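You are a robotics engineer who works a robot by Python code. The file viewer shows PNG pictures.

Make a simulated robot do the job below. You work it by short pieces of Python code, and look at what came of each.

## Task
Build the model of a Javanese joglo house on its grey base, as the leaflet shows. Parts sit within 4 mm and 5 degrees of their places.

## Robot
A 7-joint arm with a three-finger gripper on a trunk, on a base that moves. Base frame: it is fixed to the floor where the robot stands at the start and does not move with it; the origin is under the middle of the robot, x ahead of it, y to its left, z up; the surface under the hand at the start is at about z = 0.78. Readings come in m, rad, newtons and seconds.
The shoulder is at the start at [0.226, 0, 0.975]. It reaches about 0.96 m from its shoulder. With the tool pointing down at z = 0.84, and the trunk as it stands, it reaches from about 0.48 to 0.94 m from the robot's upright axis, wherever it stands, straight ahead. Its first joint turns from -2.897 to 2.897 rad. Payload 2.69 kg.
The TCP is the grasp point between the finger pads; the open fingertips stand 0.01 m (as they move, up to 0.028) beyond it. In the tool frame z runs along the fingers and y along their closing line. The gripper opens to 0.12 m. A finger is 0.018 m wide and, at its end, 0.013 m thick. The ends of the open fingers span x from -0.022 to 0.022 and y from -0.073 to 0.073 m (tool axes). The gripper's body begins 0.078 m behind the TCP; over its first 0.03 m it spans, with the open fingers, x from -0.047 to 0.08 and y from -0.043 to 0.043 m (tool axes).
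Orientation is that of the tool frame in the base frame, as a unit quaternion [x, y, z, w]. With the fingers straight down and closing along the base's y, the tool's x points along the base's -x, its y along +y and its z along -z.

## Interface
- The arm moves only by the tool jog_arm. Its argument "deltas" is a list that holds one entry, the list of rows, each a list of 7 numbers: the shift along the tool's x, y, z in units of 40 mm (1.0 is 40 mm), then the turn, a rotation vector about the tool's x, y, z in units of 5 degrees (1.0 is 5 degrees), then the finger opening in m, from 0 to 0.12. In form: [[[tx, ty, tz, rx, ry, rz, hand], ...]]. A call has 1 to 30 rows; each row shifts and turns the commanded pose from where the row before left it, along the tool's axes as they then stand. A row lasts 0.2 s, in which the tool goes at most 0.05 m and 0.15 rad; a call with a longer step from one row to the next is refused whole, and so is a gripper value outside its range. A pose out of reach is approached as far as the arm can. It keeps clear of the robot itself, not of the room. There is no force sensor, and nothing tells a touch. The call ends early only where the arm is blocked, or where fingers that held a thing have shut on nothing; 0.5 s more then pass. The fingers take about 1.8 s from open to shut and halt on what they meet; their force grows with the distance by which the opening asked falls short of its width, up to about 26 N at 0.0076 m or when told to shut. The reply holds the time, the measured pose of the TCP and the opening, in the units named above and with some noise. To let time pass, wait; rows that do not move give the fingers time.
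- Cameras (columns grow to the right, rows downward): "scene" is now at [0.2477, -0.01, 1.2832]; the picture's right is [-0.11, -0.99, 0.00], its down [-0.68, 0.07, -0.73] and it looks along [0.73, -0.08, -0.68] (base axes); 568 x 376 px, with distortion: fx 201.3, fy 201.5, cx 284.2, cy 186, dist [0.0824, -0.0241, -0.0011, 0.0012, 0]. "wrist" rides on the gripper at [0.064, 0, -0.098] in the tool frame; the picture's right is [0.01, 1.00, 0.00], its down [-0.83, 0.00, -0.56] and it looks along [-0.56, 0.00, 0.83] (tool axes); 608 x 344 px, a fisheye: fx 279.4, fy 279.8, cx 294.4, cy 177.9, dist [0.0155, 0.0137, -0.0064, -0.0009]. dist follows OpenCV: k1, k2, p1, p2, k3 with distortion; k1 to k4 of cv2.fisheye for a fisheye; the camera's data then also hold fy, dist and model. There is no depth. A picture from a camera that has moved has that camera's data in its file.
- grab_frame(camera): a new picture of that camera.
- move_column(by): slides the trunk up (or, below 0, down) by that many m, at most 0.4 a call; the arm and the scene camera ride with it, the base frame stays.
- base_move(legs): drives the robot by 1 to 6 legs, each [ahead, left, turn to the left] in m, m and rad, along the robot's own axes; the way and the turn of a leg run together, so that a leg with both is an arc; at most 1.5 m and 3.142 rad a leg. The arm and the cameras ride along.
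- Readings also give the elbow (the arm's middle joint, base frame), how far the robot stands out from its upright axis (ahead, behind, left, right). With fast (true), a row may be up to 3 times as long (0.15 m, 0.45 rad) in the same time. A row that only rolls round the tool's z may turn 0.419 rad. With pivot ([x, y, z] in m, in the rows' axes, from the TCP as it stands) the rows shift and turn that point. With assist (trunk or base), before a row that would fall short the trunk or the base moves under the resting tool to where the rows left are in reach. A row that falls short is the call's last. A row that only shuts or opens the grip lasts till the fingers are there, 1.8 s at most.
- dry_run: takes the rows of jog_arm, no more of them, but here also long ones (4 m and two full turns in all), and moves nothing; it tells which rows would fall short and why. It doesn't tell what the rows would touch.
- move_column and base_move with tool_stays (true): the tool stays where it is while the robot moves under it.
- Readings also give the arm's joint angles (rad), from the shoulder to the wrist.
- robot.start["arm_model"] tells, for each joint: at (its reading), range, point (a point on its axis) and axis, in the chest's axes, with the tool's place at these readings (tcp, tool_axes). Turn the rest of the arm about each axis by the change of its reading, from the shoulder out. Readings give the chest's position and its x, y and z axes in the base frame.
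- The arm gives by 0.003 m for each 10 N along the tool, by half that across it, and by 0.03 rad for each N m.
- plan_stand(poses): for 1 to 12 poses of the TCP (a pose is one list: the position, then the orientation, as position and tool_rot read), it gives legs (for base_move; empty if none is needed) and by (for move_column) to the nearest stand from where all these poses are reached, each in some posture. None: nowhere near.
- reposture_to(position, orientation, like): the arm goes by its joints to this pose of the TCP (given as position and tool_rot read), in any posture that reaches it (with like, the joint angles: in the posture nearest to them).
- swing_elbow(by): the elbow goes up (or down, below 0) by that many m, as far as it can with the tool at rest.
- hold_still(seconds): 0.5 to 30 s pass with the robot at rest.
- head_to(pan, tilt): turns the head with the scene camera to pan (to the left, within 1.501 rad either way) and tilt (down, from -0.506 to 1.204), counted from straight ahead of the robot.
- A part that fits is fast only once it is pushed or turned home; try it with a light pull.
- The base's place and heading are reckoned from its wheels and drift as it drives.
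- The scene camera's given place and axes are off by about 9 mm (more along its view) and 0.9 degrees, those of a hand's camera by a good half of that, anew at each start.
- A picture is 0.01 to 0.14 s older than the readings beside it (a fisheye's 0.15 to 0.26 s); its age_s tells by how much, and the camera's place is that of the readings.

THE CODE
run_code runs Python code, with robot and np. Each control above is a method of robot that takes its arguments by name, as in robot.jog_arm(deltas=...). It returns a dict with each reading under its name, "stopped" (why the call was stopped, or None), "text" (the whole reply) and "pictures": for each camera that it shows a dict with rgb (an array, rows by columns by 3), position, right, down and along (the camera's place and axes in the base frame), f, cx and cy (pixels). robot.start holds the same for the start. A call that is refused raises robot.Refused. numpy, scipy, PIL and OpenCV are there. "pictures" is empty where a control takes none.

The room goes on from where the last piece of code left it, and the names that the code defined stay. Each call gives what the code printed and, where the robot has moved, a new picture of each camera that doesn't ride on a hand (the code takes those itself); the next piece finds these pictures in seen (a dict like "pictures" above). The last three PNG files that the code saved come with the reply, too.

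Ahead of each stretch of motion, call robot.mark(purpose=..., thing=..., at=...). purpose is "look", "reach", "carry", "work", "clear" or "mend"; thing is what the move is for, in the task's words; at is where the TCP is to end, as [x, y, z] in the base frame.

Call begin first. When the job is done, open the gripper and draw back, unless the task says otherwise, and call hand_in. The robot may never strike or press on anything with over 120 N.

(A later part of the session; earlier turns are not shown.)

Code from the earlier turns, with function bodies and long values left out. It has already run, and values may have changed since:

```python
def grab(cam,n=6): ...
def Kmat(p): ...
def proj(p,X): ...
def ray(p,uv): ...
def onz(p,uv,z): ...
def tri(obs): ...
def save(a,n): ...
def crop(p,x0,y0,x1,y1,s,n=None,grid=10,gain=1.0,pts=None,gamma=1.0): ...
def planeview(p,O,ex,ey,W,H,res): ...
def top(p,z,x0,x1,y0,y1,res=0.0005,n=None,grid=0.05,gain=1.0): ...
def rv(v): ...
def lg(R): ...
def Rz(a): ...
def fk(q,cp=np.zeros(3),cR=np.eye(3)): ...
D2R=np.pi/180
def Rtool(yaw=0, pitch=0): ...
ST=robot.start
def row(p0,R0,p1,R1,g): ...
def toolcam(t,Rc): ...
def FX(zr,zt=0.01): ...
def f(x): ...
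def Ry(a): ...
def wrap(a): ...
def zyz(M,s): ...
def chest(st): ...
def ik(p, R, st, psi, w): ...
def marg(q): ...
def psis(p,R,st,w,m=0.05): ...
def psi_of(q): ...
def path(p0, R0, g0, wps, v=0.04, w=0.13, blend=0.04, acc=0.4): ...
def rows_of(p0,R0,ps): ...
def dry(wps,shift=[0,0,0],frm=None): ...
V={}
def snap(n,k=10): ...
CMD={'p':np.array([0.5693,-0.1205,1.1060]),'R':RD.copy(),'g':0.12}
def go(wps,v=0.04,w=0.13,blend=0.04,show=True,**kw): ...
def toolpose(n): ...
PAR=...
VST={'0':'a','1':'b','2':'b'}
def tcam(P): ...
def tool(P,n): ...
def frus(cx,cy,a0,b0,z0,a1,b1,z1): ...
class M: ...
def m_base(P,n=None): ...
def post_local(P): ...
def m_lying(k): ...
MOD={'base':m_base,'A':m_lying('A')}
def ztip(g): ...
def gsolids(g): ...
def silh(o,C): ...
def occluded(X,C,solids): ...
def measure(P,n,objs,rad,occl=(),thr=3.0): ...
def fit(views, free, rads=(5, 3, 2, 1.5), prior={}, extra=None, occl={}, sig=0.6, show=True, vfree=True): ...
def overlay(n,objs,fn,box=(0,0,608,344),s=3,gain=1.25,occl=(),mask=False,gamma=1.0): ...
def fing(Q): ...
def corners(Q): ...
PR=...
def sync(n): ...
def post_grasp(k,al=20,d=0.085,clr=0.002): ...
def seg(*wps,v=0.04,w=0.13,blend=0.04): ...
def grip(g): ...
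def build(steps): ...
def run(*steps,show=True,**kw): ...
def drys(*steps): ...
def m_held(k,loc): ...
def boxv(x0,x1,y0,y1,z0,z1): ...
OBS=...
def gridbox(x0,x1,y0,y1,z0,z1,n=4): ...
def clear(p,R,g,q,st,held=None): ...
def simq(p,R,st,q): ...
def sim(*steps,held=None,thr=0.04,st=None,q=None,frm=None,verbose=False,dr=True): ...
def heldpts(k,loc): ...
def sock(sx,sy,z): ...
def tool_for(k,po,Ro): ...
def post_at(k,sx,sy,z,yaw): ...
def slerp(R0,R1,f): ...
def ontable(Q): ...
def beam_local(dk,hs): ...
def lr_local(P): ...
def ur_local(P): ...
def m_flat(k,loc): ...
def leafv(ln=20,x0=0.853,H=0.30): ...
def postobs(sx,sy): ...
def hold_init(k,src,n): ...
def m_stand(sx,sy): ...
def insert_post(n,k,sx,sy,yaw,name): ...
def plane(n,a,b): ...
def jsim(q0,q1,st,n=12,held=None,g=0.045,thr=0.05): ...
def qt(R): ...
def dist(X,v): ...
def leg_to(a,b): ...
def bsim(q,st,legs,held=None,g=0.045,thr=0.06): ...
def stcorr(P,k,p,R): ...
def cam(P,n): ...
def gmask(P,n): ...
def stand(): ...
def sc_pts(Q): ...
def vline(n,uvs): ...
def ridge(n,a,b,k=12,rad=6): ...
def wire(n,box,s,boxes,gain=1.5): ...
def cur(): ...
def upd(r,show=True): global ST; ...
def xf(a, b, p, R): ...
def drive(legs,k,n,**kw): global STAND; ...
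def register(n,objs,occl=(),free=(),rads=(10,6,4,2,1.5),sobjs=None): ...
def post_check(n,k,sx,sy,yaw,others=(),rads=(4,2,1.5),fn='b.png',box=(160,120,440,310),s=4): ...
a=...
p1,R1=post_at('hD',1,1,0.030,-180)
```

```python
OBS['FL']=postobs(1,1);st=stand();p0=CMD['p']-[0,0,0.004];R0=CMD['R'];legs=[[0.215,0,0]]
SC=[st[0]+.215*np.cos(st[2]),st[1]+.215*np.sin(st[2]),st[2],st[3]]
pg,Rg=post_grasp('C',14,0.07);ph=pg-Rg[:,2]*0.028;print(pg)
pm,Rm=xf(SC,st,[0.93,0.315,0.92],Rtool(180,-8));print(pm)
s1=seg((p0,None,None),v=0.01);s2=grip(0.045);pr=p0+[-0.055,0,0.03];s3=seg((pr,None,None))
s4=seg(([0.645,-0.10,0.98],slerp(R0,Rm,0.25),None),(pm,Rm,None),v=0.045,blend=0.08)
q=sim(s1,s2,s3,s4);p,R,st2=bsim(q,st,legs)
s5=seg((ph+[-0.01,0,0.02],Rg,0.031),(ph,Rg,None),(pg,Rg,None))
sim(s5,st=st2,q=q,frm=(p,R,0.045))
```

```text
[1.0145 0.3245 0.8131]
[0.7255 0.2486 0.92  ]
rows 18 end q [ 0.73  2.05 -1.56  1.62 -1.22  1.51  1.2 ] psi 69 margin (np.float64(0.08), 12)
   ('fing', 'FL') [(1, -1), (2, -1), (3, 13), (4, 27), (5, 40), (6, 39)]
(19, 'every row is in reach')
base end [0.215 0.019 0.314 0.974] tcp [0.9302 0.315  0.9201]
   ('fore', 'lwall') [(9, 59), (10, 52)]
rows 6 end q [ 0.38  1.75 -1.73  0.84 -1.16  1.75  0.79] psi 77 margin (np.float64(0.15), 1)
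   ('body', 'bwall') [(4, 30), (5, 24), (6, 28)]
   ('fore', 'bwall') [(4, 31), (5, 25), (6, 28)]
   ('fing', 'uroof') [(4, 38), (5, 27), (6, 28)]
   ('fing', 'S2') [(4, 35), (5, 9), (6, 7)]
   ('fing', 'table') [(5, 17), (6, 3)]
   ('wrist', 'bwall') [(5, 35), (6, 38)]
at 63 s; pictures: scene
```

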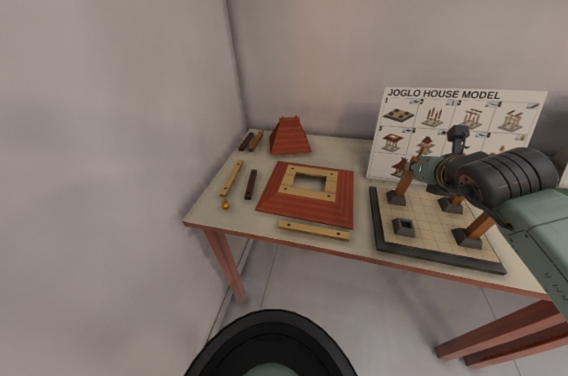

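```python
robot.mark(purpose='clear',thing='third post',at=pr.tolist())
run(s1,s2,s3);snap('27');VST['27']='d'
robot.mark(purpose='reach',thing='fourth post',at=pg.tolist())
run(s4);drive(legs,'e','28')
register('28',['C','S2','L2','S1','LR'],sobjs=['LR','S1','L1'])
overlay('28',['C','S2','L2','S1','LR','UR'],'a.png',s=2.5)
fit({'27':['base','FR','FL','NR','LR']},[],rads=(5,3,1.5),sig=0.3);overlay('27',['base','FR','FL','NR','LR','UR'],'b.png',s=2)
```

```text
stopped None | t 65.7 p [ 0.655  -0.2211  0.9787] g 0.0451 q [ 2.072  1.272 -0.974  2.29  -1.824  1.304  0.408] psi 122 elbow [0.1888, -0.3281, 0.8869] stand [ 0.0104 -0.0471  0.3139  0.9739]
 rows 6 err mm [ 2.3 -0.8 -0.2] deg [0.18 0.08 0.1 ]
stopped None | t 68.8 p [0.7258 0.2491 0.9198] g 0.0451 q [ 0.705  1.838 -1.367  1.613 -1.424  1.719  1.253] psi 87 elbow [0.5587, -0.081, 1.0802] stand [ 0.0091 -0.0481  0.3139  0.9745]
 rows 13 err mm [ 0.3  0.5 -0.2] deg [-0.06  0.2  -0.06]
stopped None | t 70.7 p [0.9284 0.3113 0.9204] g 0.0451 q [ 0.707  1.838 -1.365  1.613 -1.424  1.717  1.253] psi 87 elbow [0.7577, -0.0235, 1.0764] stand [0.2114 0.0172 0.3109 0.9743]
{('28', 'C'): (32, 0.35), ('28', 'S2'): (51, 0.39), ('28', 'L2'): (88, 0.55), ('28', 'S1'): (74, 0.19), ('28', 'LR'): (174, 0.25)}
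  ste [ 0.8  5.2 13.1] +- [2.1 1.4 2.9]
  v28 [-0.  -0.   1.   4.9 -5.2 -0. ] +- [1.2 1.2 0.2 0.5 0.8 2.9]
{('27', 'base'): (205, 0.14), ('27', 'FR'): (55, 0.11), ('27', 'FL'): (52, 0.19), ('27', 'NR'): (41, 0.19), ('27', 'LR'): (304, 0.15)}
  v27 [-1.8 -0.6 -0.7 -0.9 -3.2 -1.6] +- [0.  0.  0.1 0.2 0.3 0.2]
at 71 s; pictures: scene, a.png, b.png
```

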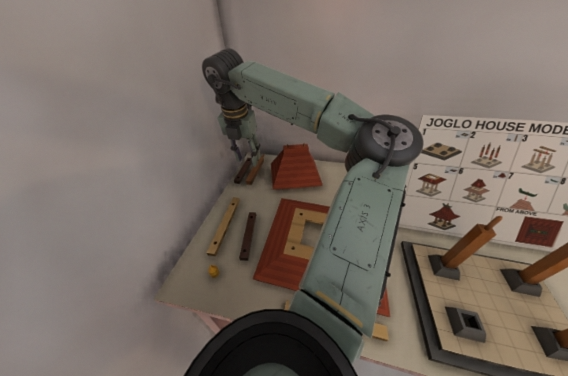

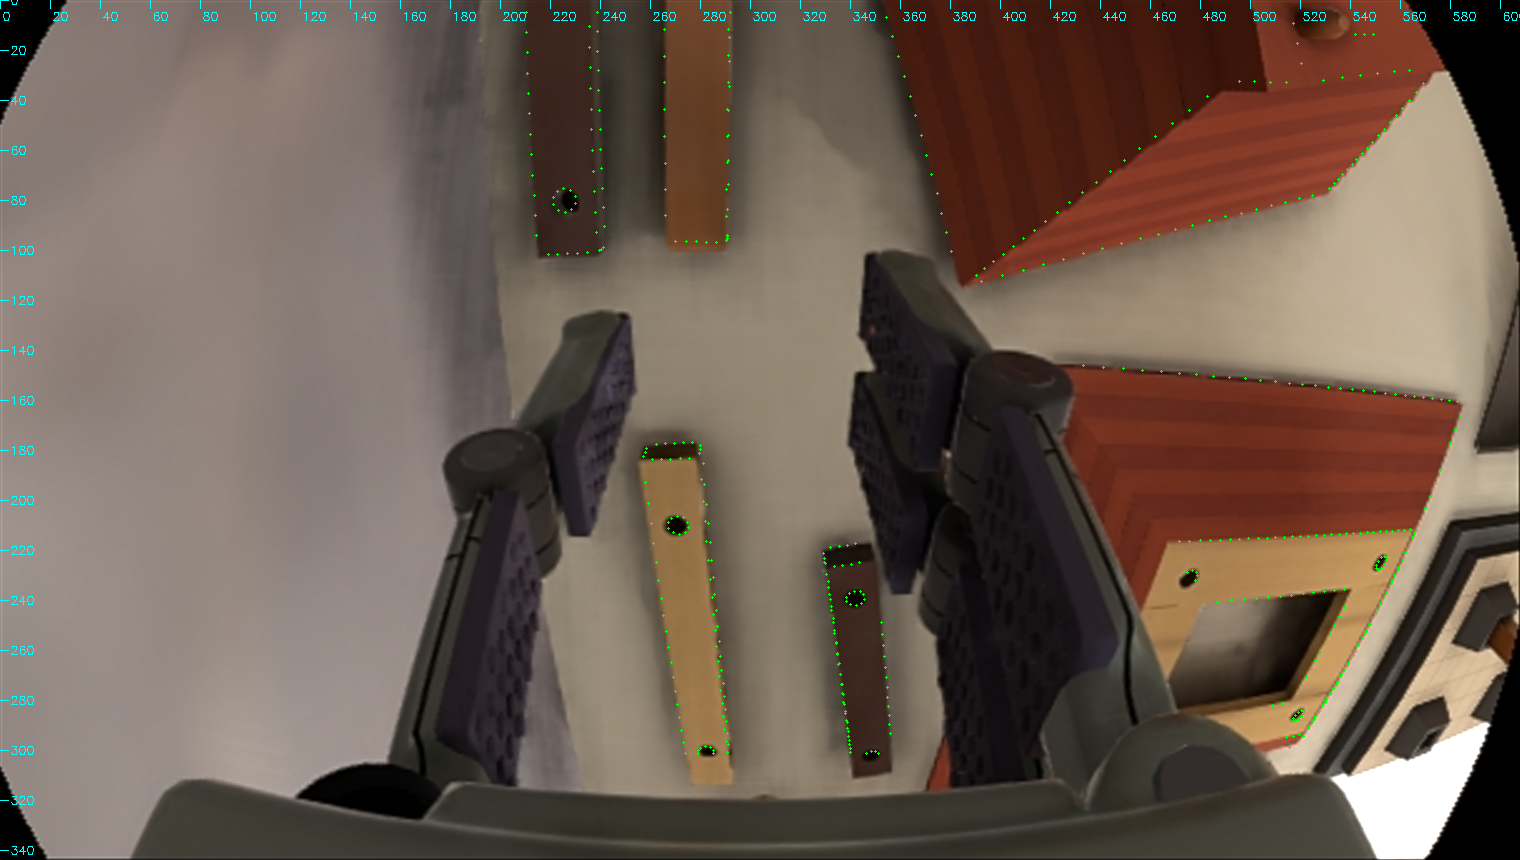

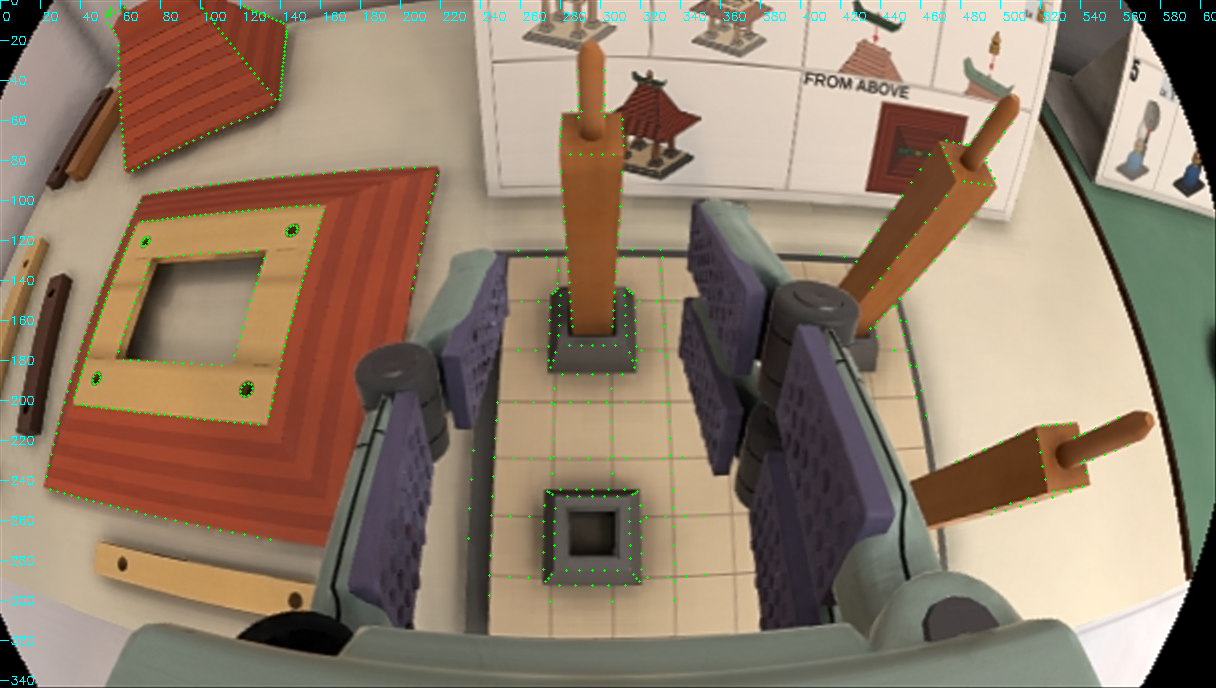

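```python
PAR['urd']=np.array([.075,.09,.008,.011,.042,.115,.130,.028,.012,.003])
ob=['C','L1','L2','S1','S2','LR','UR']
vw2={'0':ob+['base'],'1':ob+['base'],'11':['base','FR','L1','LR'],'14':['base','FR','LR','UR'],'12':['UR','B'],'17':['LR','L1','UR','base'],'20':ob+['base','FR','NR'],'27':ob+['base','FR','NR','FL'],'28':ob+['base'],'2':['base']}
ks=ob+['lbd','sbd','lrd','urd']
pr={**PR,**{k:(PAR[k].copy(),np.array([.005,.005,.05]) if k in ob else .003) for k in ks},**{k:(PAR[k].copy(),np.array([.005,.005,.01])) for k in['stc','std','ste']}}
pr['ct']=(PAR['ct'].copy(),.0005);pr['cr']=(PAR['cr'].copy(),.003);pr['tz']=(PAR['tz'].copy(),.0006)
fit(vw2,ks+['ct','cr','k','tz','bd','sta','stc','std','ste','pz'],rads=(5,3,2,1.5),prior=pr,extra=fing,occl={'14':['hB'],'20':['hD']},sig=0.3)
a=overlay('28',['UR'],None,box=(340,0,608,130),s=4);b=overlay('17',['UR'],None,box=(240,0,508,130),s=4);save(np.vstack([a,b]),'a.png')
overlay('0',['UR'],'b.png',box=(280,225,390,320),s=8)
```

```text
{('0', 'C'): (80, 0.11), ('0', 'L1'): (95, 0.2), ('0', 'S1'): (99, 0.1), ('0', 'S2'): (88, 0.08), ('0', 'LR'): (328, 0.14), ('0', 'UR'): (143, 0.14), ('0', 'base'): (400, 0.13), ('1', 'L1'): (104, 0.2), ('1', 'L2'): (45, 0.1), ('1', 'S1'): (35, 0.07), ('1', 'LR'): (216, 0.14), ('1', 'UR'): (87, 0.27), ('1', 'base'): (450, 0.15), ('11', 'base'): (333, 0.14), ('11', 'FR'): (40, 0.2), ('11', 'L1'): (103, 0.11), ('11', 'LR'): (171, 0.11), ('14', 'base'): (115, 0.14), ('14', 'FR'): (54, 0.13), ('14', 'LR'): (243, 0.1), ('14', 'UR'): (84, 0.17), ('12', 'UR'): (85, 0.2), ('12', 'B'): (59, 0.25), ('17', 'LR'): (272, 0.11), ('17', 'L1'): (103, 0.09), ('17', 'UR'): (111, 0.16), ('17', 'base'): (157, 0.14), ('20', 'C'): (61, 0.12), ('20', 'L1'): (60, 0.12), ('20', 'L2'): (104, 0.15), ('20', 'S1'): (99, 0.07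), ('20', 'S2'): (85, 0.14), ('20', 'LR'): (298, 0.07), ('20', 'UR'): (58, 0.19), ('20', 'base'): (119, 0.1), ('20', 'FR'): (67, 0.13), ('20', 'NR'): (23, 0.27), ('27', 'C'): (54, 0.1), ('27', 'L1'): (58, 0.2), ('27', 'L2'): (50, 0.14), ('27', 'S1'): (101, 0.07), ('27', 'S2'): (82, 0.09), ('27', 'LR'): (304, 0.1), ('27', 'UR'): (114, 0.16), ('27', 'base'): (203, 0.15), ('27', 'FR'): (55, 0.08), ('27', 'NR'): (41, 0.21), ('27', 'FL'): (52, 0.17), ('28', 'C'): (34, 0.22), ('28', 'L2'): (88, 0.16), ('28', 'S1'): (76, 0.13), ('28', 'S2'): (50, 0.3), ('28', 'LR'): (171, 0.31), ('28', 'UR'): (87, 0.16), ('28', 'base'): (158, 0.14), ('2', 'base'): (269, 0.07)}
  C [937.6 326.9 -17.5] +- [0.2 0.2 1.5]
  L1 [ 581.9   13.  1570.7] +- [0.1 0.1 0.6]
  L2 [756.6 333.6  65.1] +- [0.1 0.2 0.9]
  S1 [734.9 253.  180.8] +- [0.1 0.2 0.9]
  S2 [1008.   371.6    1. ] +- [0.2 0.2 1.5]
  LR [753.2  47.5 -27.7] +- [0.1 0.1 0.3]
  UR [1021.   171.8  317.7] +- [0.1 0.2 0.5]
  lbd [99.7 10.9 13.9  4.2] +- [0.1 0.  0.1 0. ]
  sbd [73.6 10.8 13.7  4.1] +- [0.1 0.  0.1 0.1]
  lrd [135.8 150.7   4.9  74.8  89.9  39.8  40.1  55.    4.4] +- [0.1 0.1 0.1 0.  0.  0.1 0.  0.1 0. ]
  urd [ 74.8  89.2   8.7  13.2  42.3 113.1 128.3  28.1  12.    2.9] +- [0.1 0.1 0.1 0.1 0.1 0.2 0.1 0.1 3.  0.1]
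  ct [-1.4 -1.4 -1.4] +- [0.2 0.2 0.3]
  cr [4.8 2.6 0.4] +- [1. 1. 1.]
  k [-0.  -5.6  2.  -0.8] +- [0.4 1.5 1.3 0.3]
  tz [778.8] +- [0.4]
  bd [120.1 134.9  13.1 104.9 120.1  27.7  55.   70.   23.9  17.   49.7  30. ] +- [0.1 0.1 0.1 0.1 0.  0.1 0.  0.  0.  0.  0.1 0. ]
  sta [-0.   1.6  0.2] +- [1.4 1.2 2.4]
  stc [ 3.5  2.  10.4] +- [1.6 1.4 2.9]
  std [ 1.2  6.  14.1] +- [0.9 0.9 2.3]
  ste [ 2.6  6.6 14.6] +- [2.  1.4 2.8]
  pz [29.6] +- [0.1]
  v0 [-0.   0.3 -0.6  1.2 -0.2  0.3] +- [1.1 1.1 0.4 1.  1.  2.3]
  v1 [ 0.   1.3  0.3  2.2 -2.4 -1. ] +- [0.3 0.2 0.4 1.  1.  1. ]
  v11 [-0.4 -1.7 -0.6  1.5  0.9 -0.5] +- [0.2 0.2 0.4 0.9 1.  1. ]
  v14 [ 0.1 -1.6 -1.2  3.1  1.3  0.7] +- [0.2 0.2 0.4 0.9 1.  1. ]
  v12 [-1.2 -0.5  1.   0.6  9.   4.2] +- [0.2 0.2 0.4 1.4 1.4 1.1]
  v17 [ 0.1 -0.   0.2 -0.4  1.2  0.3] +- [1.2 1.2 0.4 1.  1.1 2.8]
  v20 [ 0.9  0.2  0.  -0.1  1.3  0.6] +- [0.8 0.8 0.4 1.  0.9 2.1]
  v27 [-1.  -0.2 -0.6  0.1 -0.3 -0.4] +- [0.8 0.8 0.3 1.  0.9 2.1]
  v28 [0.1 0.1 0.9 1.4 2.4 0.4] +- [1.2 1.2 0.4 1.  1.  2.7]
  v2 [ 0.3  0.1 -0.2  0.7 -2.6 -1.2] +- [0.3 0.2 0.4 1.1 1.1 1.1]
at 71 s; pictures: a.png, b.png
```

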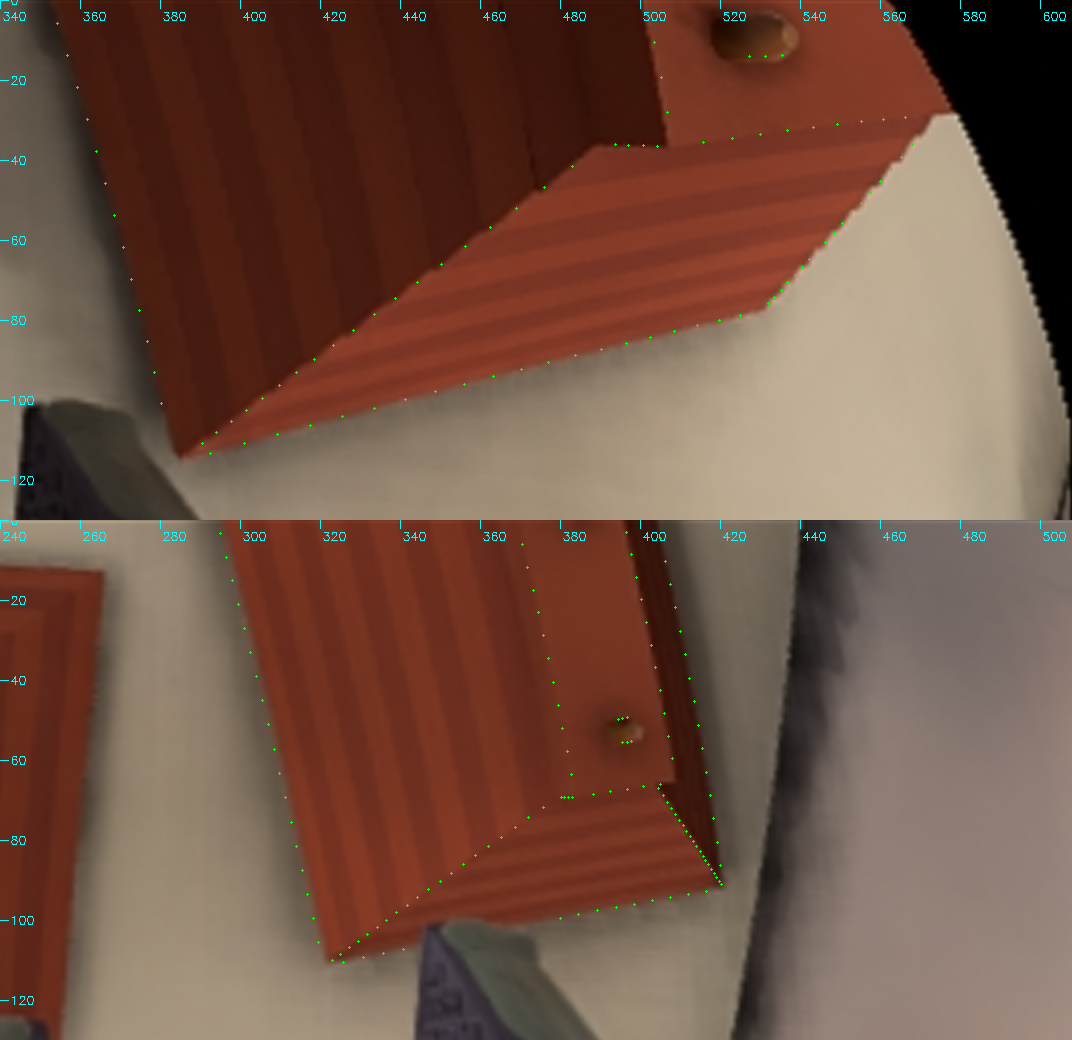

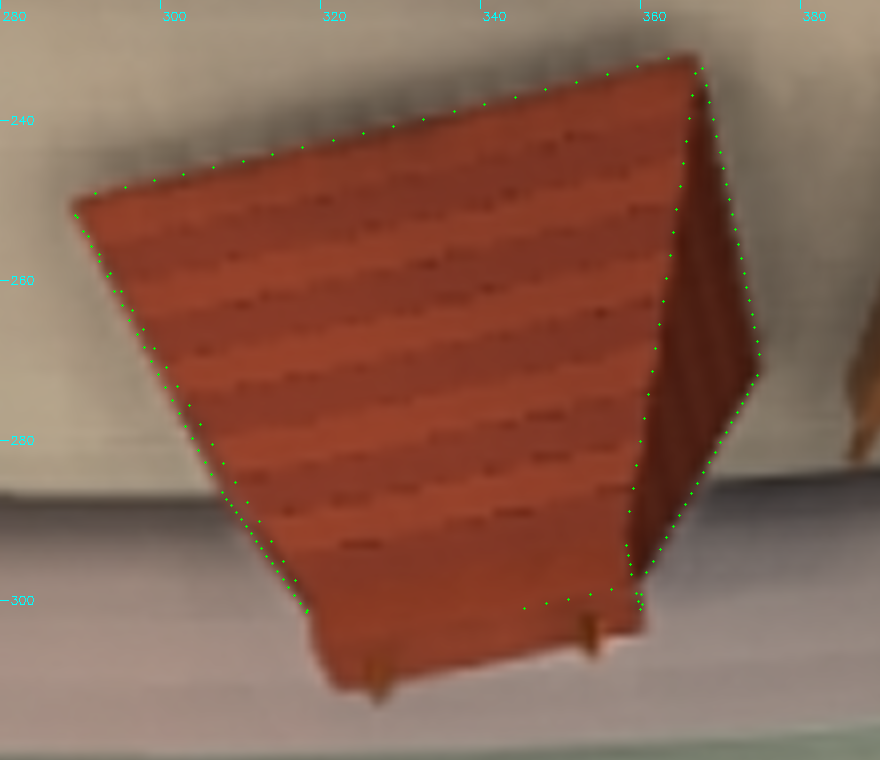

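```python
for k in['S1','S2','L1','L2']: OBS[k]=MOD[k](PAR)['S'][0]
OBS['uroof']=np.concatenate(MOD['UR'](PAR)['S'])
sync('28');pg,Rg=post_grasp('C',14,0.07);ph=pg-Rg[:,2]*0.028
s5=seg((ph+[-0.012,0,0.02],Rg,0.031),(ph,Rg,None),v=0.035);sim(s5)
run(s5);snap('29');VST['29']='e';PAR['C0']=PAR['C'].copy()
fit({'29':['C','S2','UR','L2']},['C'],rads=(8,5,3,1.5),prior={'C':(PAR['C0'],np.array([.002,.002,.008]))},sig=0.3)
print(tool(PAR,'29')[0]-ph);overlay('29',['C','S2','UR','L2'],'a.png',s=2,gain=1.5)
```

```text
rows 6 end q [ 0.32  1.68 -1.48  0.72 -1.4   1.89  0.77] psi 93 margin (np.float64(0.1), 5)
   ('fing', 'table') [(5, 40), (6, 30)]
   ('body', 'bwall') [(5, 28), (6, 22)]
   ('fore', 'bwall') [(5, 28), (6, 22)]
   ('wrist', 'bwall') [(5, 38), (6, 32)]
   ('fing', 'uroof') [(5, 36), (6, 31)]
   ('fing', 'S2') [(5, 29), (6, 20)]
(6, 'every row is in reach')
stopped None | t 72.4 p [1.0212 0.3254 0.8401] g 0.0297 q [ 0.33   1.71  -1.566  0.731 -1.312  1.855  0.764] psi 87 elbow [0.7867, 0.1086, 1.0247] stand [0.2118 0.0167 0.3124 0.9746]
 rows 6 err mm [ 0.7 -0.  -0.3] deg [ 0.02 -0.22  0.11]
{('29', 'C'): (37, 0.11), ('29', 'S2'): (48, 0.21), ('29', 'UR'): (61, 0.28), ('29', 'L2'): (84, 0.2)}
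  C [938.8 327.2 -12.2] +- [0.2 0.1 0.8]
  v29 [  2.5   1.4  -0.7 -10.8   8.8   3.3] +- [0.  0.1 0.1 0.7 0.6 0.3]
[ 0.0029  0.0013 -0.002 ]
at 72 s; pictures: scene, a.png
```

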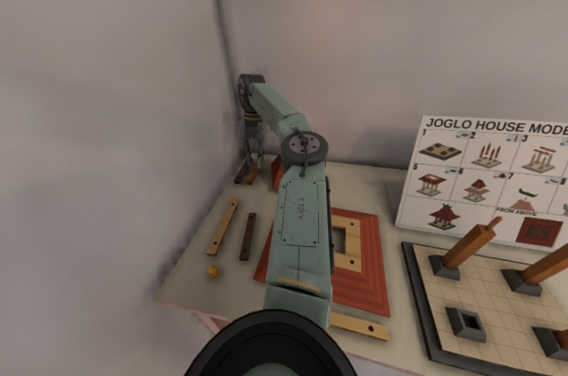

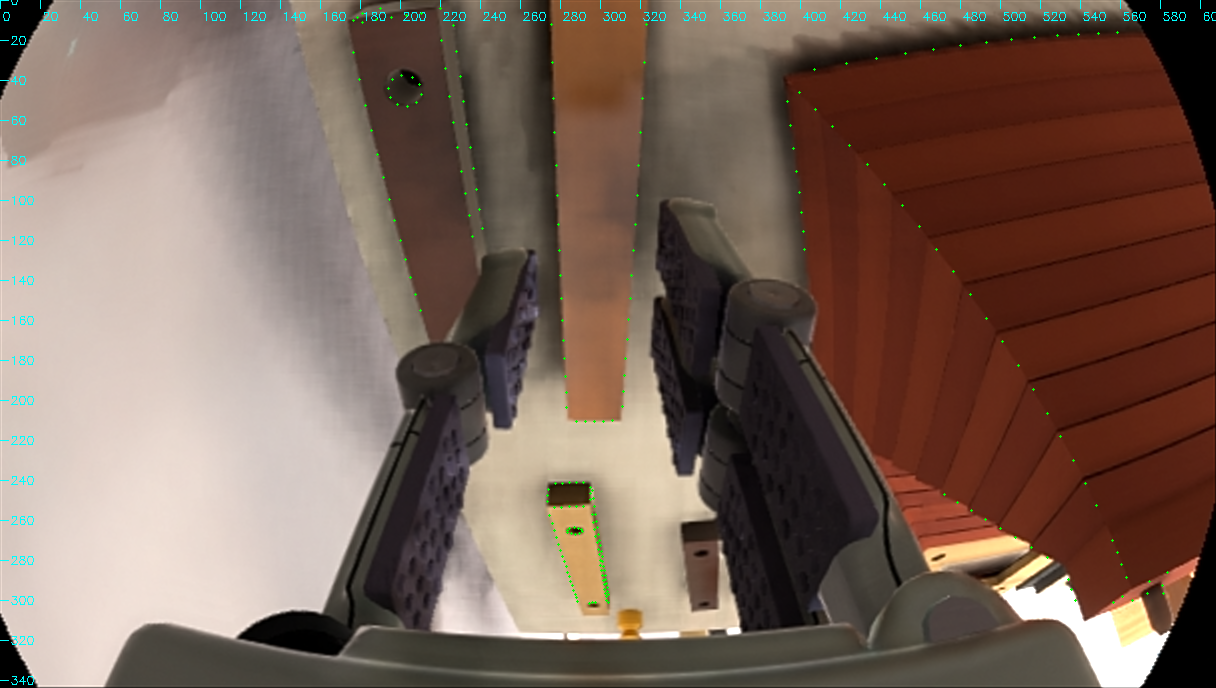

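```python
fit({'29':['C','S2','L2','S1']},['C'],rads=(3,2,1.5),prior={'C':(PAR['C0'],np.array([.002,.002,.008]))},sig=0.3)
sync('29');pg,Rg=post_grasp('C',14,0.07,clr=0.0025);print(pg-CMD['p'])
run(seg((pg,Rg,None),v=0.018),grip(0.0))
snap('30');VST['30']='e';PAR['C1']=PAR['C'].copy()
fit({'30':['C','S2','L2']},['C'],rads=(5,3,1.5),prior={'C':(PAR['C1'],np.array([.001,.001,.008]))},sig=0.3)
hold_init('hC','C','30');print(PAR['hC'])
overlay('30',['hC','S2','L2'],'a.png',s=2,gain=1.5)
sync('30');R0=CMD['R'];p0=CMD['p'];st=stand();H=heldpts('hC',post_local)
ph,Rh=post_at('hC',-1,1,0.056,-180);pe,Re=post_at('hC',-1,1,0.026,-180);print(ph)
for SF in [[-0.12,-0.12,15*D2R,st[3]],[-0.13,-0.07,8*D2R,st[3]],[-0.14,-0.02,0,st[3]]]:
    print(xf(SF,st,ph,Rh)[0],[ik(p,Re,SF,100,1) for p in(pe,pe+[-.05,0,.012])])
```

```text
{('29', 'C'): (37, 0.13), ('29', 'S2'): (48, 0.19), ('29', 'L2'): (82, 0.17)}
  C [937.7 327.  -14.2] +- [0.2 0.1 0.9]
  v29 [ 1.2  0.5 -0.5  0.6  4.8  1.3] +- [0.1 0.2 0.2 2.6 1.  0.4]
[-0.0081  0.     -0.0249]
stopped None | t 74.1 p [1.0101 0.3263 0.8151] g 0.0201 q [ 0.377  1.679 -1.571  0.84  -1.316  1.81   0.819] psi 87 elbow [0.7929, 0.0901, 1.0144] stand [0.2118 0.0167 0.3124 0.9746]
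 rows 4 err mm [-3.9  0.4  1.3] deg [ 0.13 -0.22 -0.09]
{('30', 'C'): (21, 0.07), ('30', 'S2'): (44, 0.24), ('30', 'L2'): (59, 0.26)}
  C [938.6 327.7 -12.7] +- [0.2 0.1 1. ]
  v30 [ 2.3  0.5 -0.1 -5.   4.6  3.2] +- [0.1 0.1 0.2 2.4 1.  0.5]
[-0.0659 -0.0002  0.0429  0.0043  0.2446  0.0004]
[ 0.6005 -0.2204  0.9091]
[ 0.9364 -0.0472  0.9091] [array([ 2.0168,  1.3655, -1.625 ,  2.4261, -2.8146,  0.7572,  1.1112]), array([ 2.1705,  1.3763, -1.6141,  2.557 , -2.7497,  0.7462,  1.0702])]
[ 0.9572 -0.0059  0.9091] [array([ 1.9216,  1.3663, -1.6144,  2.3775, -2.7617,  0.6906,  1.0561]), array([ 2.076 ,  1.377 , -1.6034,  2.5051, -2.6891,  0.6779,  1.0073])]
[0.978  0.0535 0.9091] [array([ 1.7863,  1.3674, -1.6038,  2.3251, -2.7159,  0.6415,  1.0089]), array([ 1.9391,  1.3779, -1.5932,  2.4513, -2.6394,  0.6305,  0.956 ])]
at 74 s; pictures: scene, a.png
```

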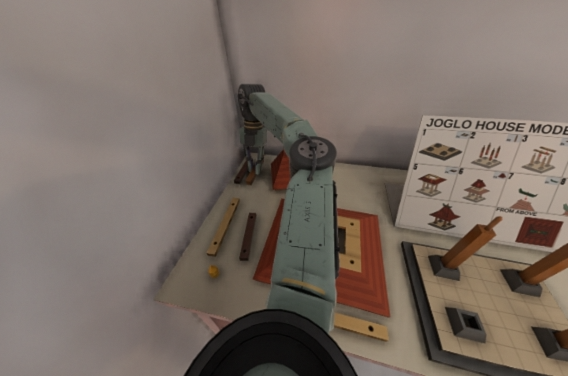

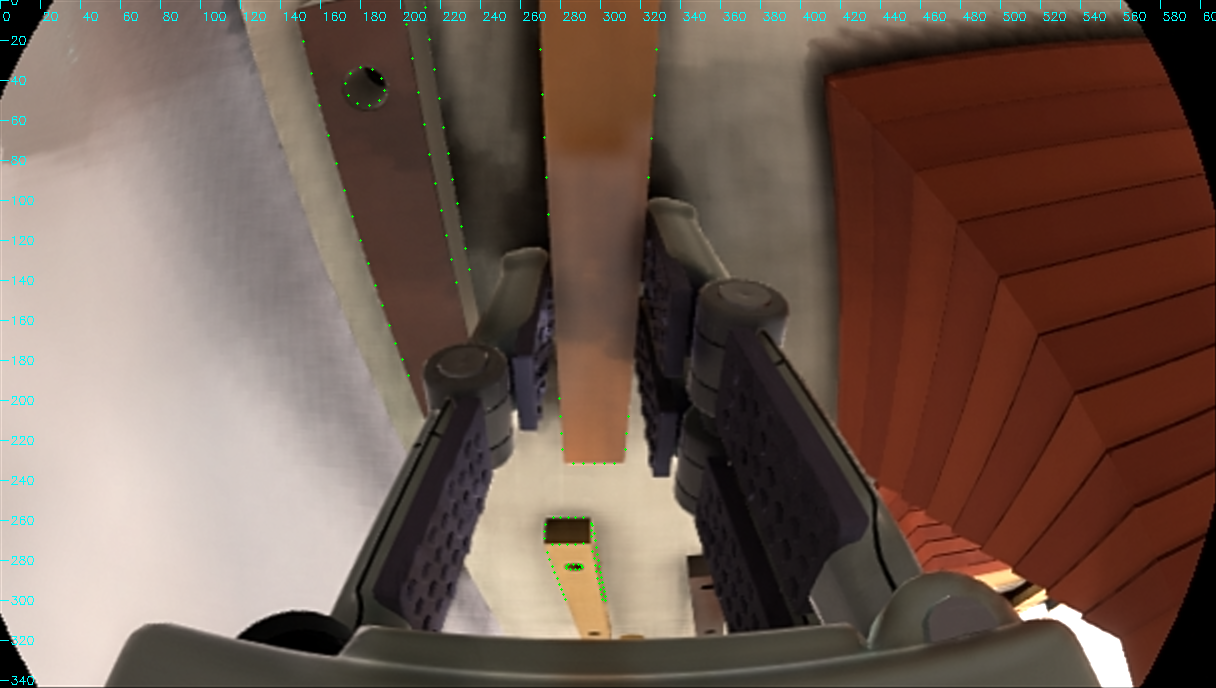

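```python
SF=[-0.135,0.0,0,st[3]]
pm,Rm=xf(SF,st,[0.575,-0.14,0.975],Rtool(-178,-62));print(pm)
s1=seg((p0+[-0.003,0,0.035],None,None),([0.945,0.29,0.93],slerp(R0,Rm,0.3),None),(pm,Rm,None),blend=0.06)
q=sim(s1,held=H);legs=[leg_to(st,SF)];print(legs)
p,R,st2=bsim(q,st,legs,held=H,g=0.02)
s2=seg((ph+[0,0,0.02],Rh,None),(pe,Re,None),(pe+[-.05,0,.015],Re,None))
sim(s2,st=st2,q=q,frm=(p,R,0),held=H)
print(dry([(a[0],R0 if a[1] is None else a[1]) for a in s1[1]]+[xf(SF,st,a[0],a[1]) for a in s2[1]]))
```

```text
[0.9305 0.1017 0.975 ]
rows 14 end q [ 1.63  1.49 -1.17  2.38 -2.07  1.1   0.81] psi 103 margin (np.float64(0.17), 1)
   ('fing', 'table') [(1, 19)]
   ('held', 'table') [(1, 15), (2, 39)]
   ('body', 'bwall') [(1, 31)]
   ('held', 'bwall') [(1, 34), (2, 40)]
   ('fore', 'bwall') [(1, 31)]
   ('fing', 'uroof') [(1, 36), (7, 34), (8, 31)]
   ('held', 'uroof') [(1, 37), (8, 32), (9, 37)]
   ('fing', 'S2') [(1, 14), (2, 37)]
   ('held', 'S2') [(1, 23), (2, 36)]
   ('upper', 'FL') [(8, 21), (9, 37), (10, 36)]
   ('fore', 'FL') [(8, 26), (12, 28), (13, 37), (14, 34)]
   ('upper', 'NR') [(14, 37)]
(14, 'every row is in reach')
[[-0.3465877963931205, 0.03765281346396422, -0.3124087814724003]]
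base end [-0.135 -0.    -0.     0.975] tcp [ 0.5752 -0.1401  0.9751]
   ('upper', 'NR') [(1, 49)]
   ('fore', 'NR') [(1, 43)]
   ('fore', 'FL') [(1, 52)]
rows 7 end q [ 1.97  1.13 -1.48  2.42 -2.39  0.74  0.55] psi 115 margin (np.float64(0.14), 7)
   ('held', 'hbase') [(3, 32), (4, 5), (5, -17), (6, -12), (7, -8)]
   ('held', 'table') [(5, 33), (6, 38)]
   ('fing', 'hbase') [(5, 29), (6, 33), (7, 38)]
every row is in reach
at 74 s; pictures: scene
```

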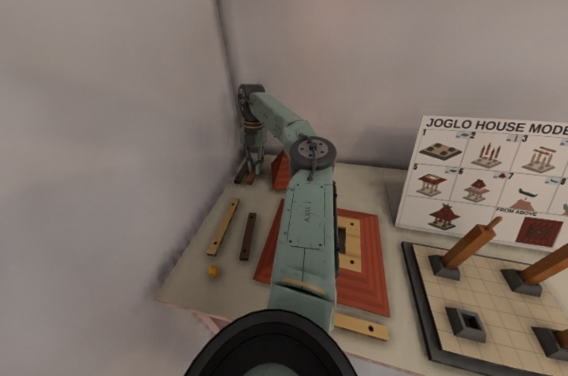

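```python
s1=seg((p0+[-0.003,0,0.035],None,None),([0.94,0.32,0.92],Rtool(180,-24),None),blend=0.06)
q=sim(s1,held=H,thr=0.05)
p,R,st2=bsim(q,st,legs,held=H,g=0.02)
s2=seg((ph+[-0.005,0.03,0.035],slerp(R,Rh,0.95),None),(ph+[0,0,0.012],Rh,None),(ph,Rh,None))
sim(s2,st=st2,q=q,frm=(p,R,0),held=H,thr=0.05)
print(dry([(a[0],R0 if a[1] is None else a[1]) for a in s1[1]]+[xf(SF,st,a[0],a[1]) for a in s2[1]+[(pe,Re),(pe+[-.05,0,.015],Re)]]))
```

```text
rows 8 end q [ 0.75  1.91 -1.42  1.8  -1.62  1.56  1.38] psi 79 margin (np.float64(0.17), 1)
   ('fing', 'table') [(1, 19), (2, 43)]
   ('held', 'table') [(1, 16), (2, 36), (3, 41), (4, 46)]
   ('fore', 'lwall') [(1, 40), (2, 40), (3, 41), (4, 43), (5, 44), (6, 45), (7, 46), (8, 47)]
   ('body', 'bwall') [(1, 31), (2, 40)]
   ('held', 'bwall') [(1, 34), (2, 38), (3, 48)]
   ('fore', 'bwall') [(1, 31), (2, 44)]
   ('wrist', 'bwall') [(1, 41)]
   ('fing', 'uroof') [(1, 36), (2, 46)]
   ('held', 'uroof') [(1, 37), (2, 46)]
   ('fing', 'S2') [(1, 15), (2, 33), (3, 47)]
   ('held', 'S2') [(1, 23), (2, 32), (3, 37), (4, 44)]
(8, 'every row is in reach')
base end [-0.135 -0.    -0.     0.975] tcp [0.6514 0.0648 0.9201]
   ('held', 'uroof') [(2, 56)]
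   ('held', 'S1') [(3, 57)]
   ('upper', 'FL') [(3, 57)]
   ('held', 'lroof') [(4, 58), (5, 45), (6, 32), (7, 28), (8, 28), (9, 39), (10, 54)]
   ('held', 'L1') [(10, 57)]
rows 10 end q [ 1.82  1.41 -1.53  2.31 -2.56  0.62  0.92] psi 99 margin (np.float64(0.19), 7)
   ('held', 'hbase') [(6, 50), (7, 34), (8, 36), (9, 21), (10, 7)]
every row is in reach
at 74 s; pictures: scene
```

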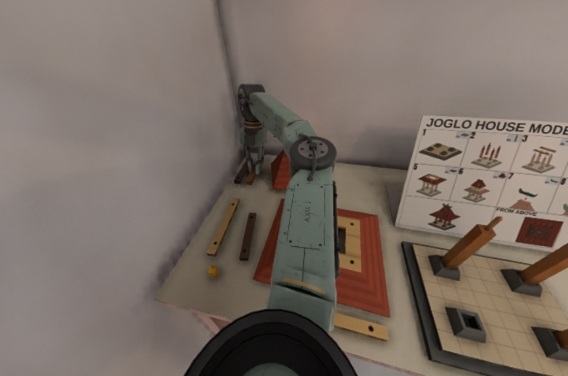

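```python
def bmin(legs,held=None,g=0.02):
    q=np.array(ST['joint angles']);st=stand();mn={}
    for l in legs:
        for k in range(20):
            st[2]+=l[2]/40;d=Rz(st[2])@[l[0]/20,l[1]/20,0];st[0]+=d[0];st[1]+=d[1];st[2]+=l[2]/40;p,R,_,_=fk(q,*chest(st))
            for kk,dd in clear(p,R,g,q,st,held).items(): mn[kk]=min(mn.get(kk,9),dd)
    o=sorted(mn.items(),key=lambda a:a[1])[:4];print([(k,int(d*1000)) for k,d in o]);return o[0][1]
s1=seg((p0+[-0.003,0,0.035],None,None),([0.96,0.323,0.925],Rtool(180,-16),None),blend=0.06);print(drys(s1))
robot.mark(purpose='carry',thing='fourth post to the near left socket',at=pe.tolist())
run(s1);assert bmin(legs,H)>0.025
drive(legs,'f','31')
register('31',['base','FL','LR','L1','S1','L2'],free=['hC'],sobjs=['LR','S1','L1','L2','S2'])
overlay('31',['base','FL','LR','L1','S1','L2','hC'],'a.png',s=2)
```

```text
(7, 'every row is in reach')
stopped None | t 76.0 p [0.9587 0.3209 0.9248] g 0.0201 q [ 0.7    1.927 -1.454  1.609 -1.478  1.578  1.253] psi 79 elbow [0.7546, -0.0168, 1.1072] stand [0.2115 0.0172 0.3124 0.9757]
 rows 7 err mm [-1.3 -2.1 -0.2] deg [ 0.05 -0.21 -0.31]
[(('held', 'lroof'), 39), (('held', 'uroof'), 40), (('fing', 'uroof'), 56), (('fore', 'lwall'), 58)]
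stopped None | t 78.5 p [0.6724 0.0637 0.9261] g 0.0201 q [ 0.7    1.927 -1.454  1.607 -1.478  1.578  1.251] psi 79 elbow [0.3771, -0.1898, 1.1038] stand [-0.1303 -0.0009  0.005   0.9756]
{('31', 'base'): (202, 0.1), ('31', 'FL'): (1, 0.04), ('31', 'LR'): (148, 0.16), ('31', 'L1'): (42, 0.15), ('31', 'S1'): (97, 0.1), ('31', 'L2'): (96, 0.07), ('31', 'hC'): (21, 0.1)}
  stf [ 1.2  8.4 15.7] +- [1.6 1.2 3. ]
  hC [-66.   -0.3  42.9   3.9 242.3   1.6] +- [0.6 0.1 0.6 3.9 4.7 1. ]
  v31 [-0.   0.  -1.1  2.3  2.8 -0. ] +- [1.2 1.2 0.  0.2 0.5 2.9]
at 78 s; pictures: scene, a.png
```

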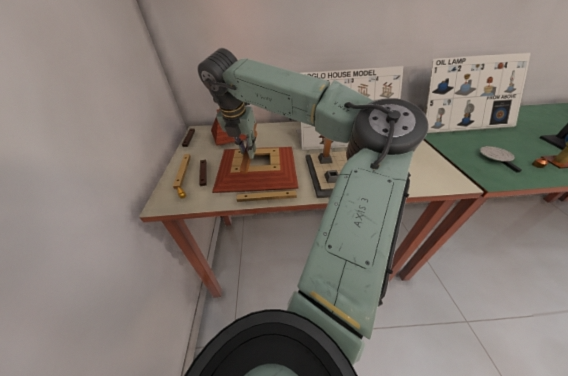

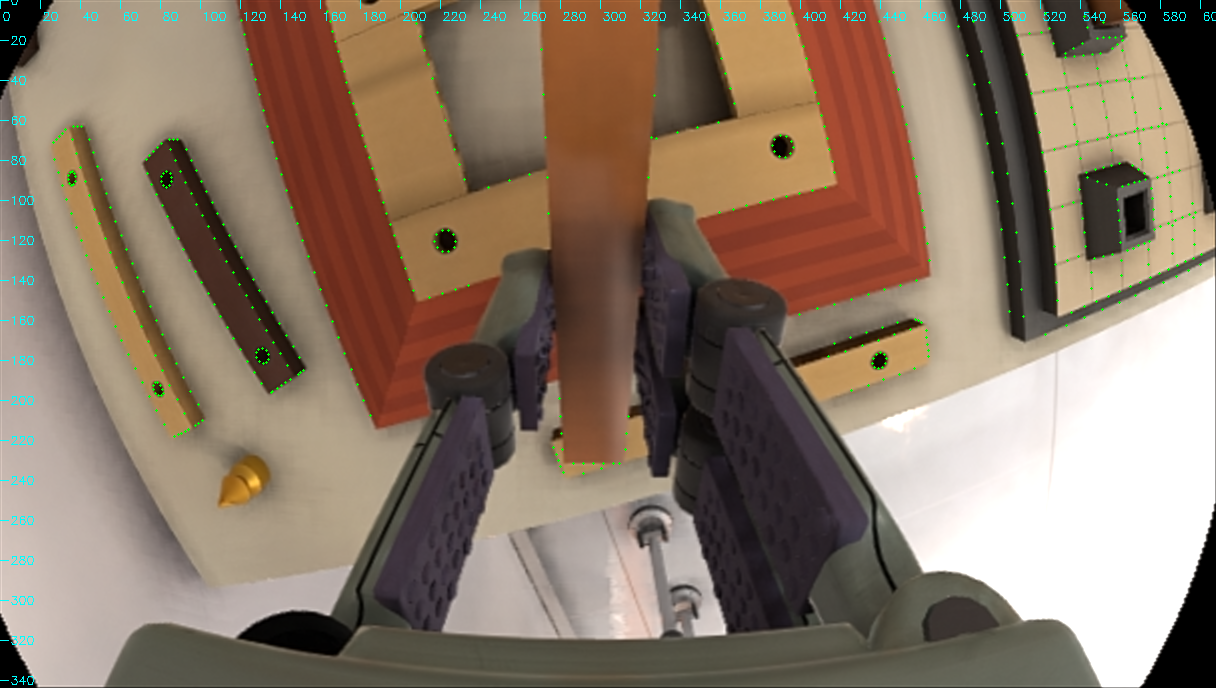

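```python
ph,Rh=post_at('hC',-1,1,0.056,-180)
s2=seg((ph+[-0.005,0.03,0.035],slerp(CMD['R'],Rh,0.95),None),(ph+[0,0,0.012],Rh,None),(ph,Rh,None))
sim(s2,held=H,thr=0.05);assert 'every' in drys(s2)[1]
run(s2)
post_check('32','hC',-1,1,-180,others=['FR','NR','FL','LR','L1'],rads=(6,4,2,1.5),box=(0,0,608,344),s=2.5)
```

```text
rows 11 end q [ 1.83  1.38 -1.52  2.31 -2.54  0.62  0.87] psi 101 margin (np.float64(0.2), 8)
   ('held', 'hbase') [(7, 45), (8, 35), (9, 36), (10, 21), (11, 7)]
(11, 'every row is in reach')
stopped None | t 81.1 p [ 0.6  -0.22  0.91] g 0.0201 q [ 1.833  1.379 -1.515  2.313 -2.539  0.625  0.876] psi 101 elbow [0.0384, -0.3497, 0.906] stand [-0.1341  0.0004  0.0059  0.9744]
 rows 11 err mm [-0.2  0.4  0.8] deg [-0.09 -0.08 -0.01]
{('32', 'base'): (152, 0.22), ('32', 'hC'): (21, 0.07), ('32', 'FR'): (59, 0.39), ('32', 'NR'): (66, 0.19), ('32', 'LR'): (293, 0.31), ('32', 'L1'): (94, 0.08)}
  hC [-66.2  -0.3  42.9   3.7 241.4   2.3] +- [0.3 0.1 0.3 3.9 3.3 1. ]
  v32 [-0.8 -0.8 -0.6  1.3  4.1 -1.9] +- [0.  0.1 0.  0.2 0.3 0.2]
foot-socket top mm [-1.9 -0.6  6.1] deg [ 0.    0.19 -0.14]
at 81 s; pictures: scene, b.png
```

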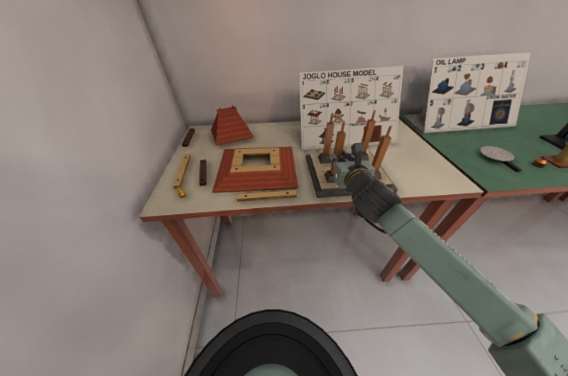

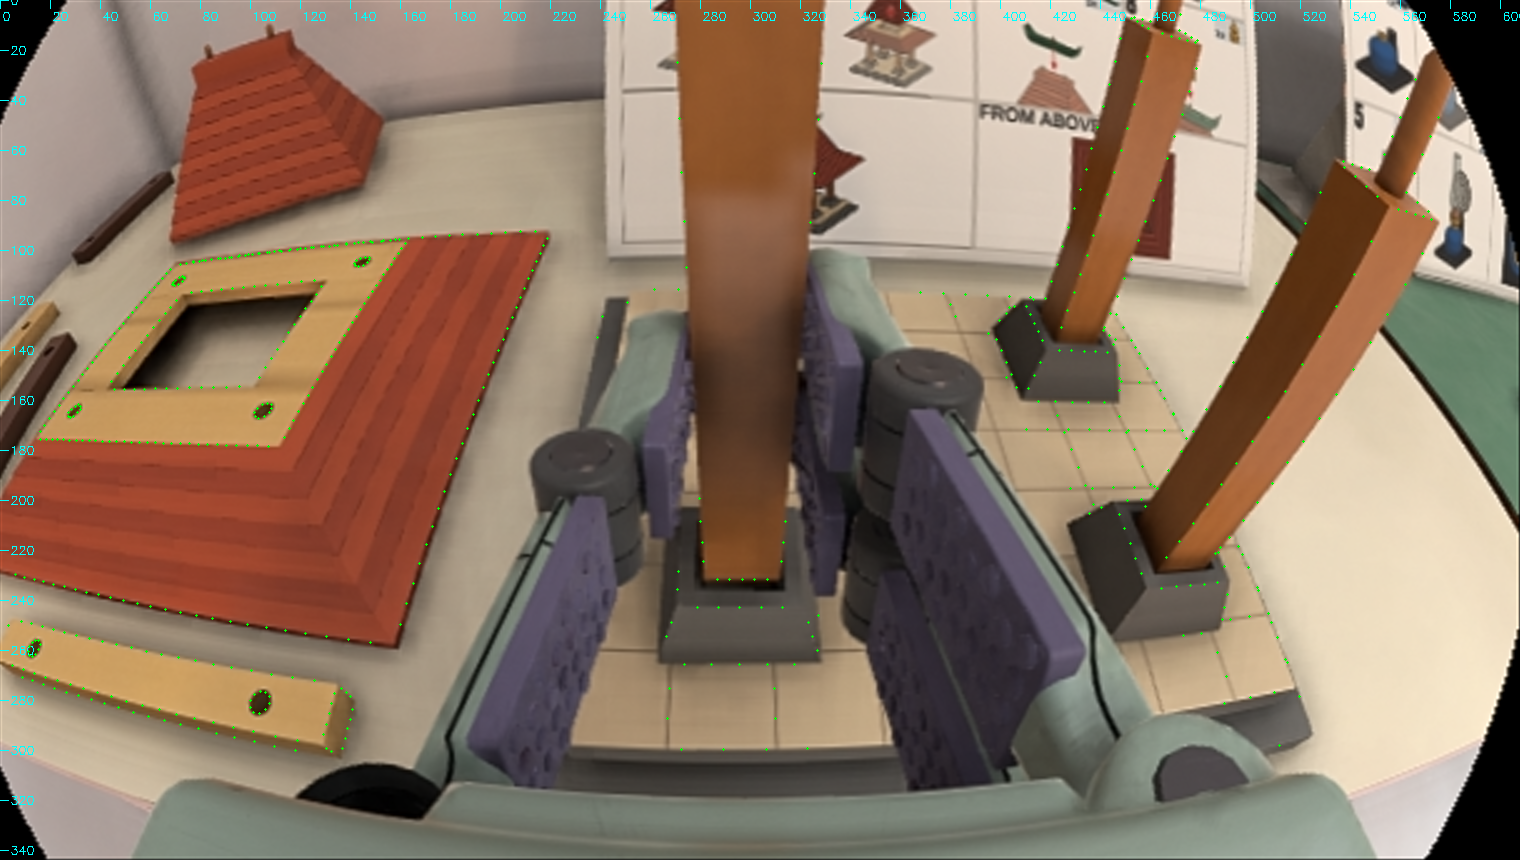

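```python
sync('32');p1,R1=post_at('hC',-1,1,0.030,-180);pm,_=post_at('hC',-1,1,0.053,-180)
robot.mark(purpose='work',thing='press the fourth post home',at=p1.tolist())
run(seg((pm,R1,None),(p1-[0,0,0.004],R1,None),v=0.007,blend=0.003))
post_check('33','hC',-1,1,-180,others=['FR','NR','FL','LR','L1'],rads=(5,3,1.5),fn=None)
OBS['NL']=postobs(-1,1)
# plan: first long beam
def beam_grasp(k,yawoff=0,al=0,off=0.,clr=0.002,roll=0):
    a=np.array([np.cos(PAR[k][2]),np.sin(PAR[k][2]),0]);R=Rtool(PAR[k][2]/D2R+yawoff,al)@rv([roll*D2R,0,0]);tz=PAR['tz'][0]
    C=np.r_[PAR[k][:2],tz+0.007]+off*a;z=tz+clr-0.028*R[2,2]+0.022*abs(R[2,0])
    return C+R[:,2]*(z-C[2])/R[2,2],R
st=stand()
for S in [st,[-0.02,-0.02,0,st[3]],[-0.02,-0.02,0,1.03]]:
  for nm,(p,R) in {'L1':beam_grasp('L1',180),'L2':beam_grasp('L2',180),'S1':beam_grasp('S1',180),'near':([.626,-.29,1.03],Rtool(-90,0)),'far':([.736,-.29,1.03],Rtool(-90,0)),'right':([.681,-.36,1.04],Rtool(180,0))}.items(): print(S[0],S[3],nm,psis(p,R,S,1),ik(p,R,S,90,1))
```

```text
stopped None | t 82.6 p [ 0.6012 -0.2196  0.8842] g 0.0201 q [ 1.841  1.297 -1.569  2.304 -2.615  0.611  0.843] psi 104 elbow [0.037, -0.3419, 0.8775] stand [-0.1334 -0.0001  0.0059  0.9749]
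 rows 6 err mm [1.  0.8 4.9] deg [-0.28 -0.92  0.09]
{('33', 'base'): (189, 0.2), ('33', 'hC'): (12, 0.11), ('33', 'FR'): (37, 0.29), ('33', 'NR'): (48, 0.29), ('33', 'LR'): (260, 0.29), ('33', 'L1'): (75, 0.16)}
  hC [-66.2  -0.4  42.9   3.7 239.8   2.3] +- [0.5 0.1 0.4 4.  3.6 1.3]
  v33 [-1.7  0.3  0.   1.4  5.1 -1.6] +- [0.  0.1 0.  0.2 0.4 0.2]
foot-socket top mm [ -0.    0.6 -18.8] deg [-0.2  -0.46 -0.05]
-0.133414650891078 0.9749 L1 [[-110, -60], [60, 110]] [ 0.9038  1.6562 -1.4587  1.8344 -1.4587  1.6562 -0.6246]
-0.133414650891078 0.9749 L2 [] None
-0.133414650891078 0.9749 S1 [[-135, -35], [35, 135]] [ 0.0238  1.6634 -1.5326  0.78   -1.5326  1.6634  0.585 ]
-0.133414650891078 0.9749 near [[-85, -75], [75, 85]] [ 1.0222  1.9652 -1.3562  0.9458 -1.3562  1.9652 -1.5552]
-0.133414650891078 0.9749 far [] None
-0.133414650891078 0.9749 right [] None
-0.02 0.9749 L1 [[-105, -65], [65, 105]] [ 1.0291  1.6513 -1.4075  2.2207 -1.4075  1.6513 -0.366 ]
-0.02 0.9749 L2 [[-120, -35], [35, 120]] [-0.0412  1.662  -1.5175  1.0556 -1.5175  1.662   1.0367]
-0.02 0.9749 S1 [[-115, -50], [50, 115]] [ 0.22    1.6599 -1.4964  1.3876 -1.4964  1.6599  0.9934]
-0.02 0.9749 near [[-85, -80], [80, 90]] [ 1.3897  1.9499 -1.1948  1.4893 -1.1948  1.9499 -1.3253]
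-0.02 0.9749 far [[-85, -75], [75, 85]] [ 1.0334  1.9631 -1.3346  1.0292 -1.3346  1.9631 -1.4807]
-0.02 0.9749 right [[-85, -75], [75, 85]] [ 1.2061  1.9765 -1.3156  1.0627 -1.3156  1.9765 -0.0378]
-0.02 1.03 L1 [[-110, -60], [60, 110]] [ 1.0327  1.5872 -1.5369  2.2403 -1.5369  1.5872 -0.3625]
-0.02 1.03 L2 [[-130, -35], [35, 130]] [-0.0321  1.5894 -1.5597  1.0786 -1.5597  1.5894  1.0458]
-0.02 1.03 S1 [[-120, -40], [40, 120]] [ 0.2263  1.589  -1.5554  1.4064 -1.5554  1.589   0.9996]
-0.02 1.03 near [[-80, -75], [75, 95]] [ 1.4236  1.8723 -1.2439  1.6028 -1.2439  1.8723 -1.2914]
-0.02 1.03 far [[-95, -70], [70, 95]] [ 1.0908  1.8829 -1.3554  1.1702 -1.3554  1.8829 -1.4234]
-0.02 1.03 right [[-95, -70], [70, 95]] [ 1.2631  1.8958 -1.3368  1.2053 -1.3368  1.8958  0.0192]
at 83 s; pictures: scene
```

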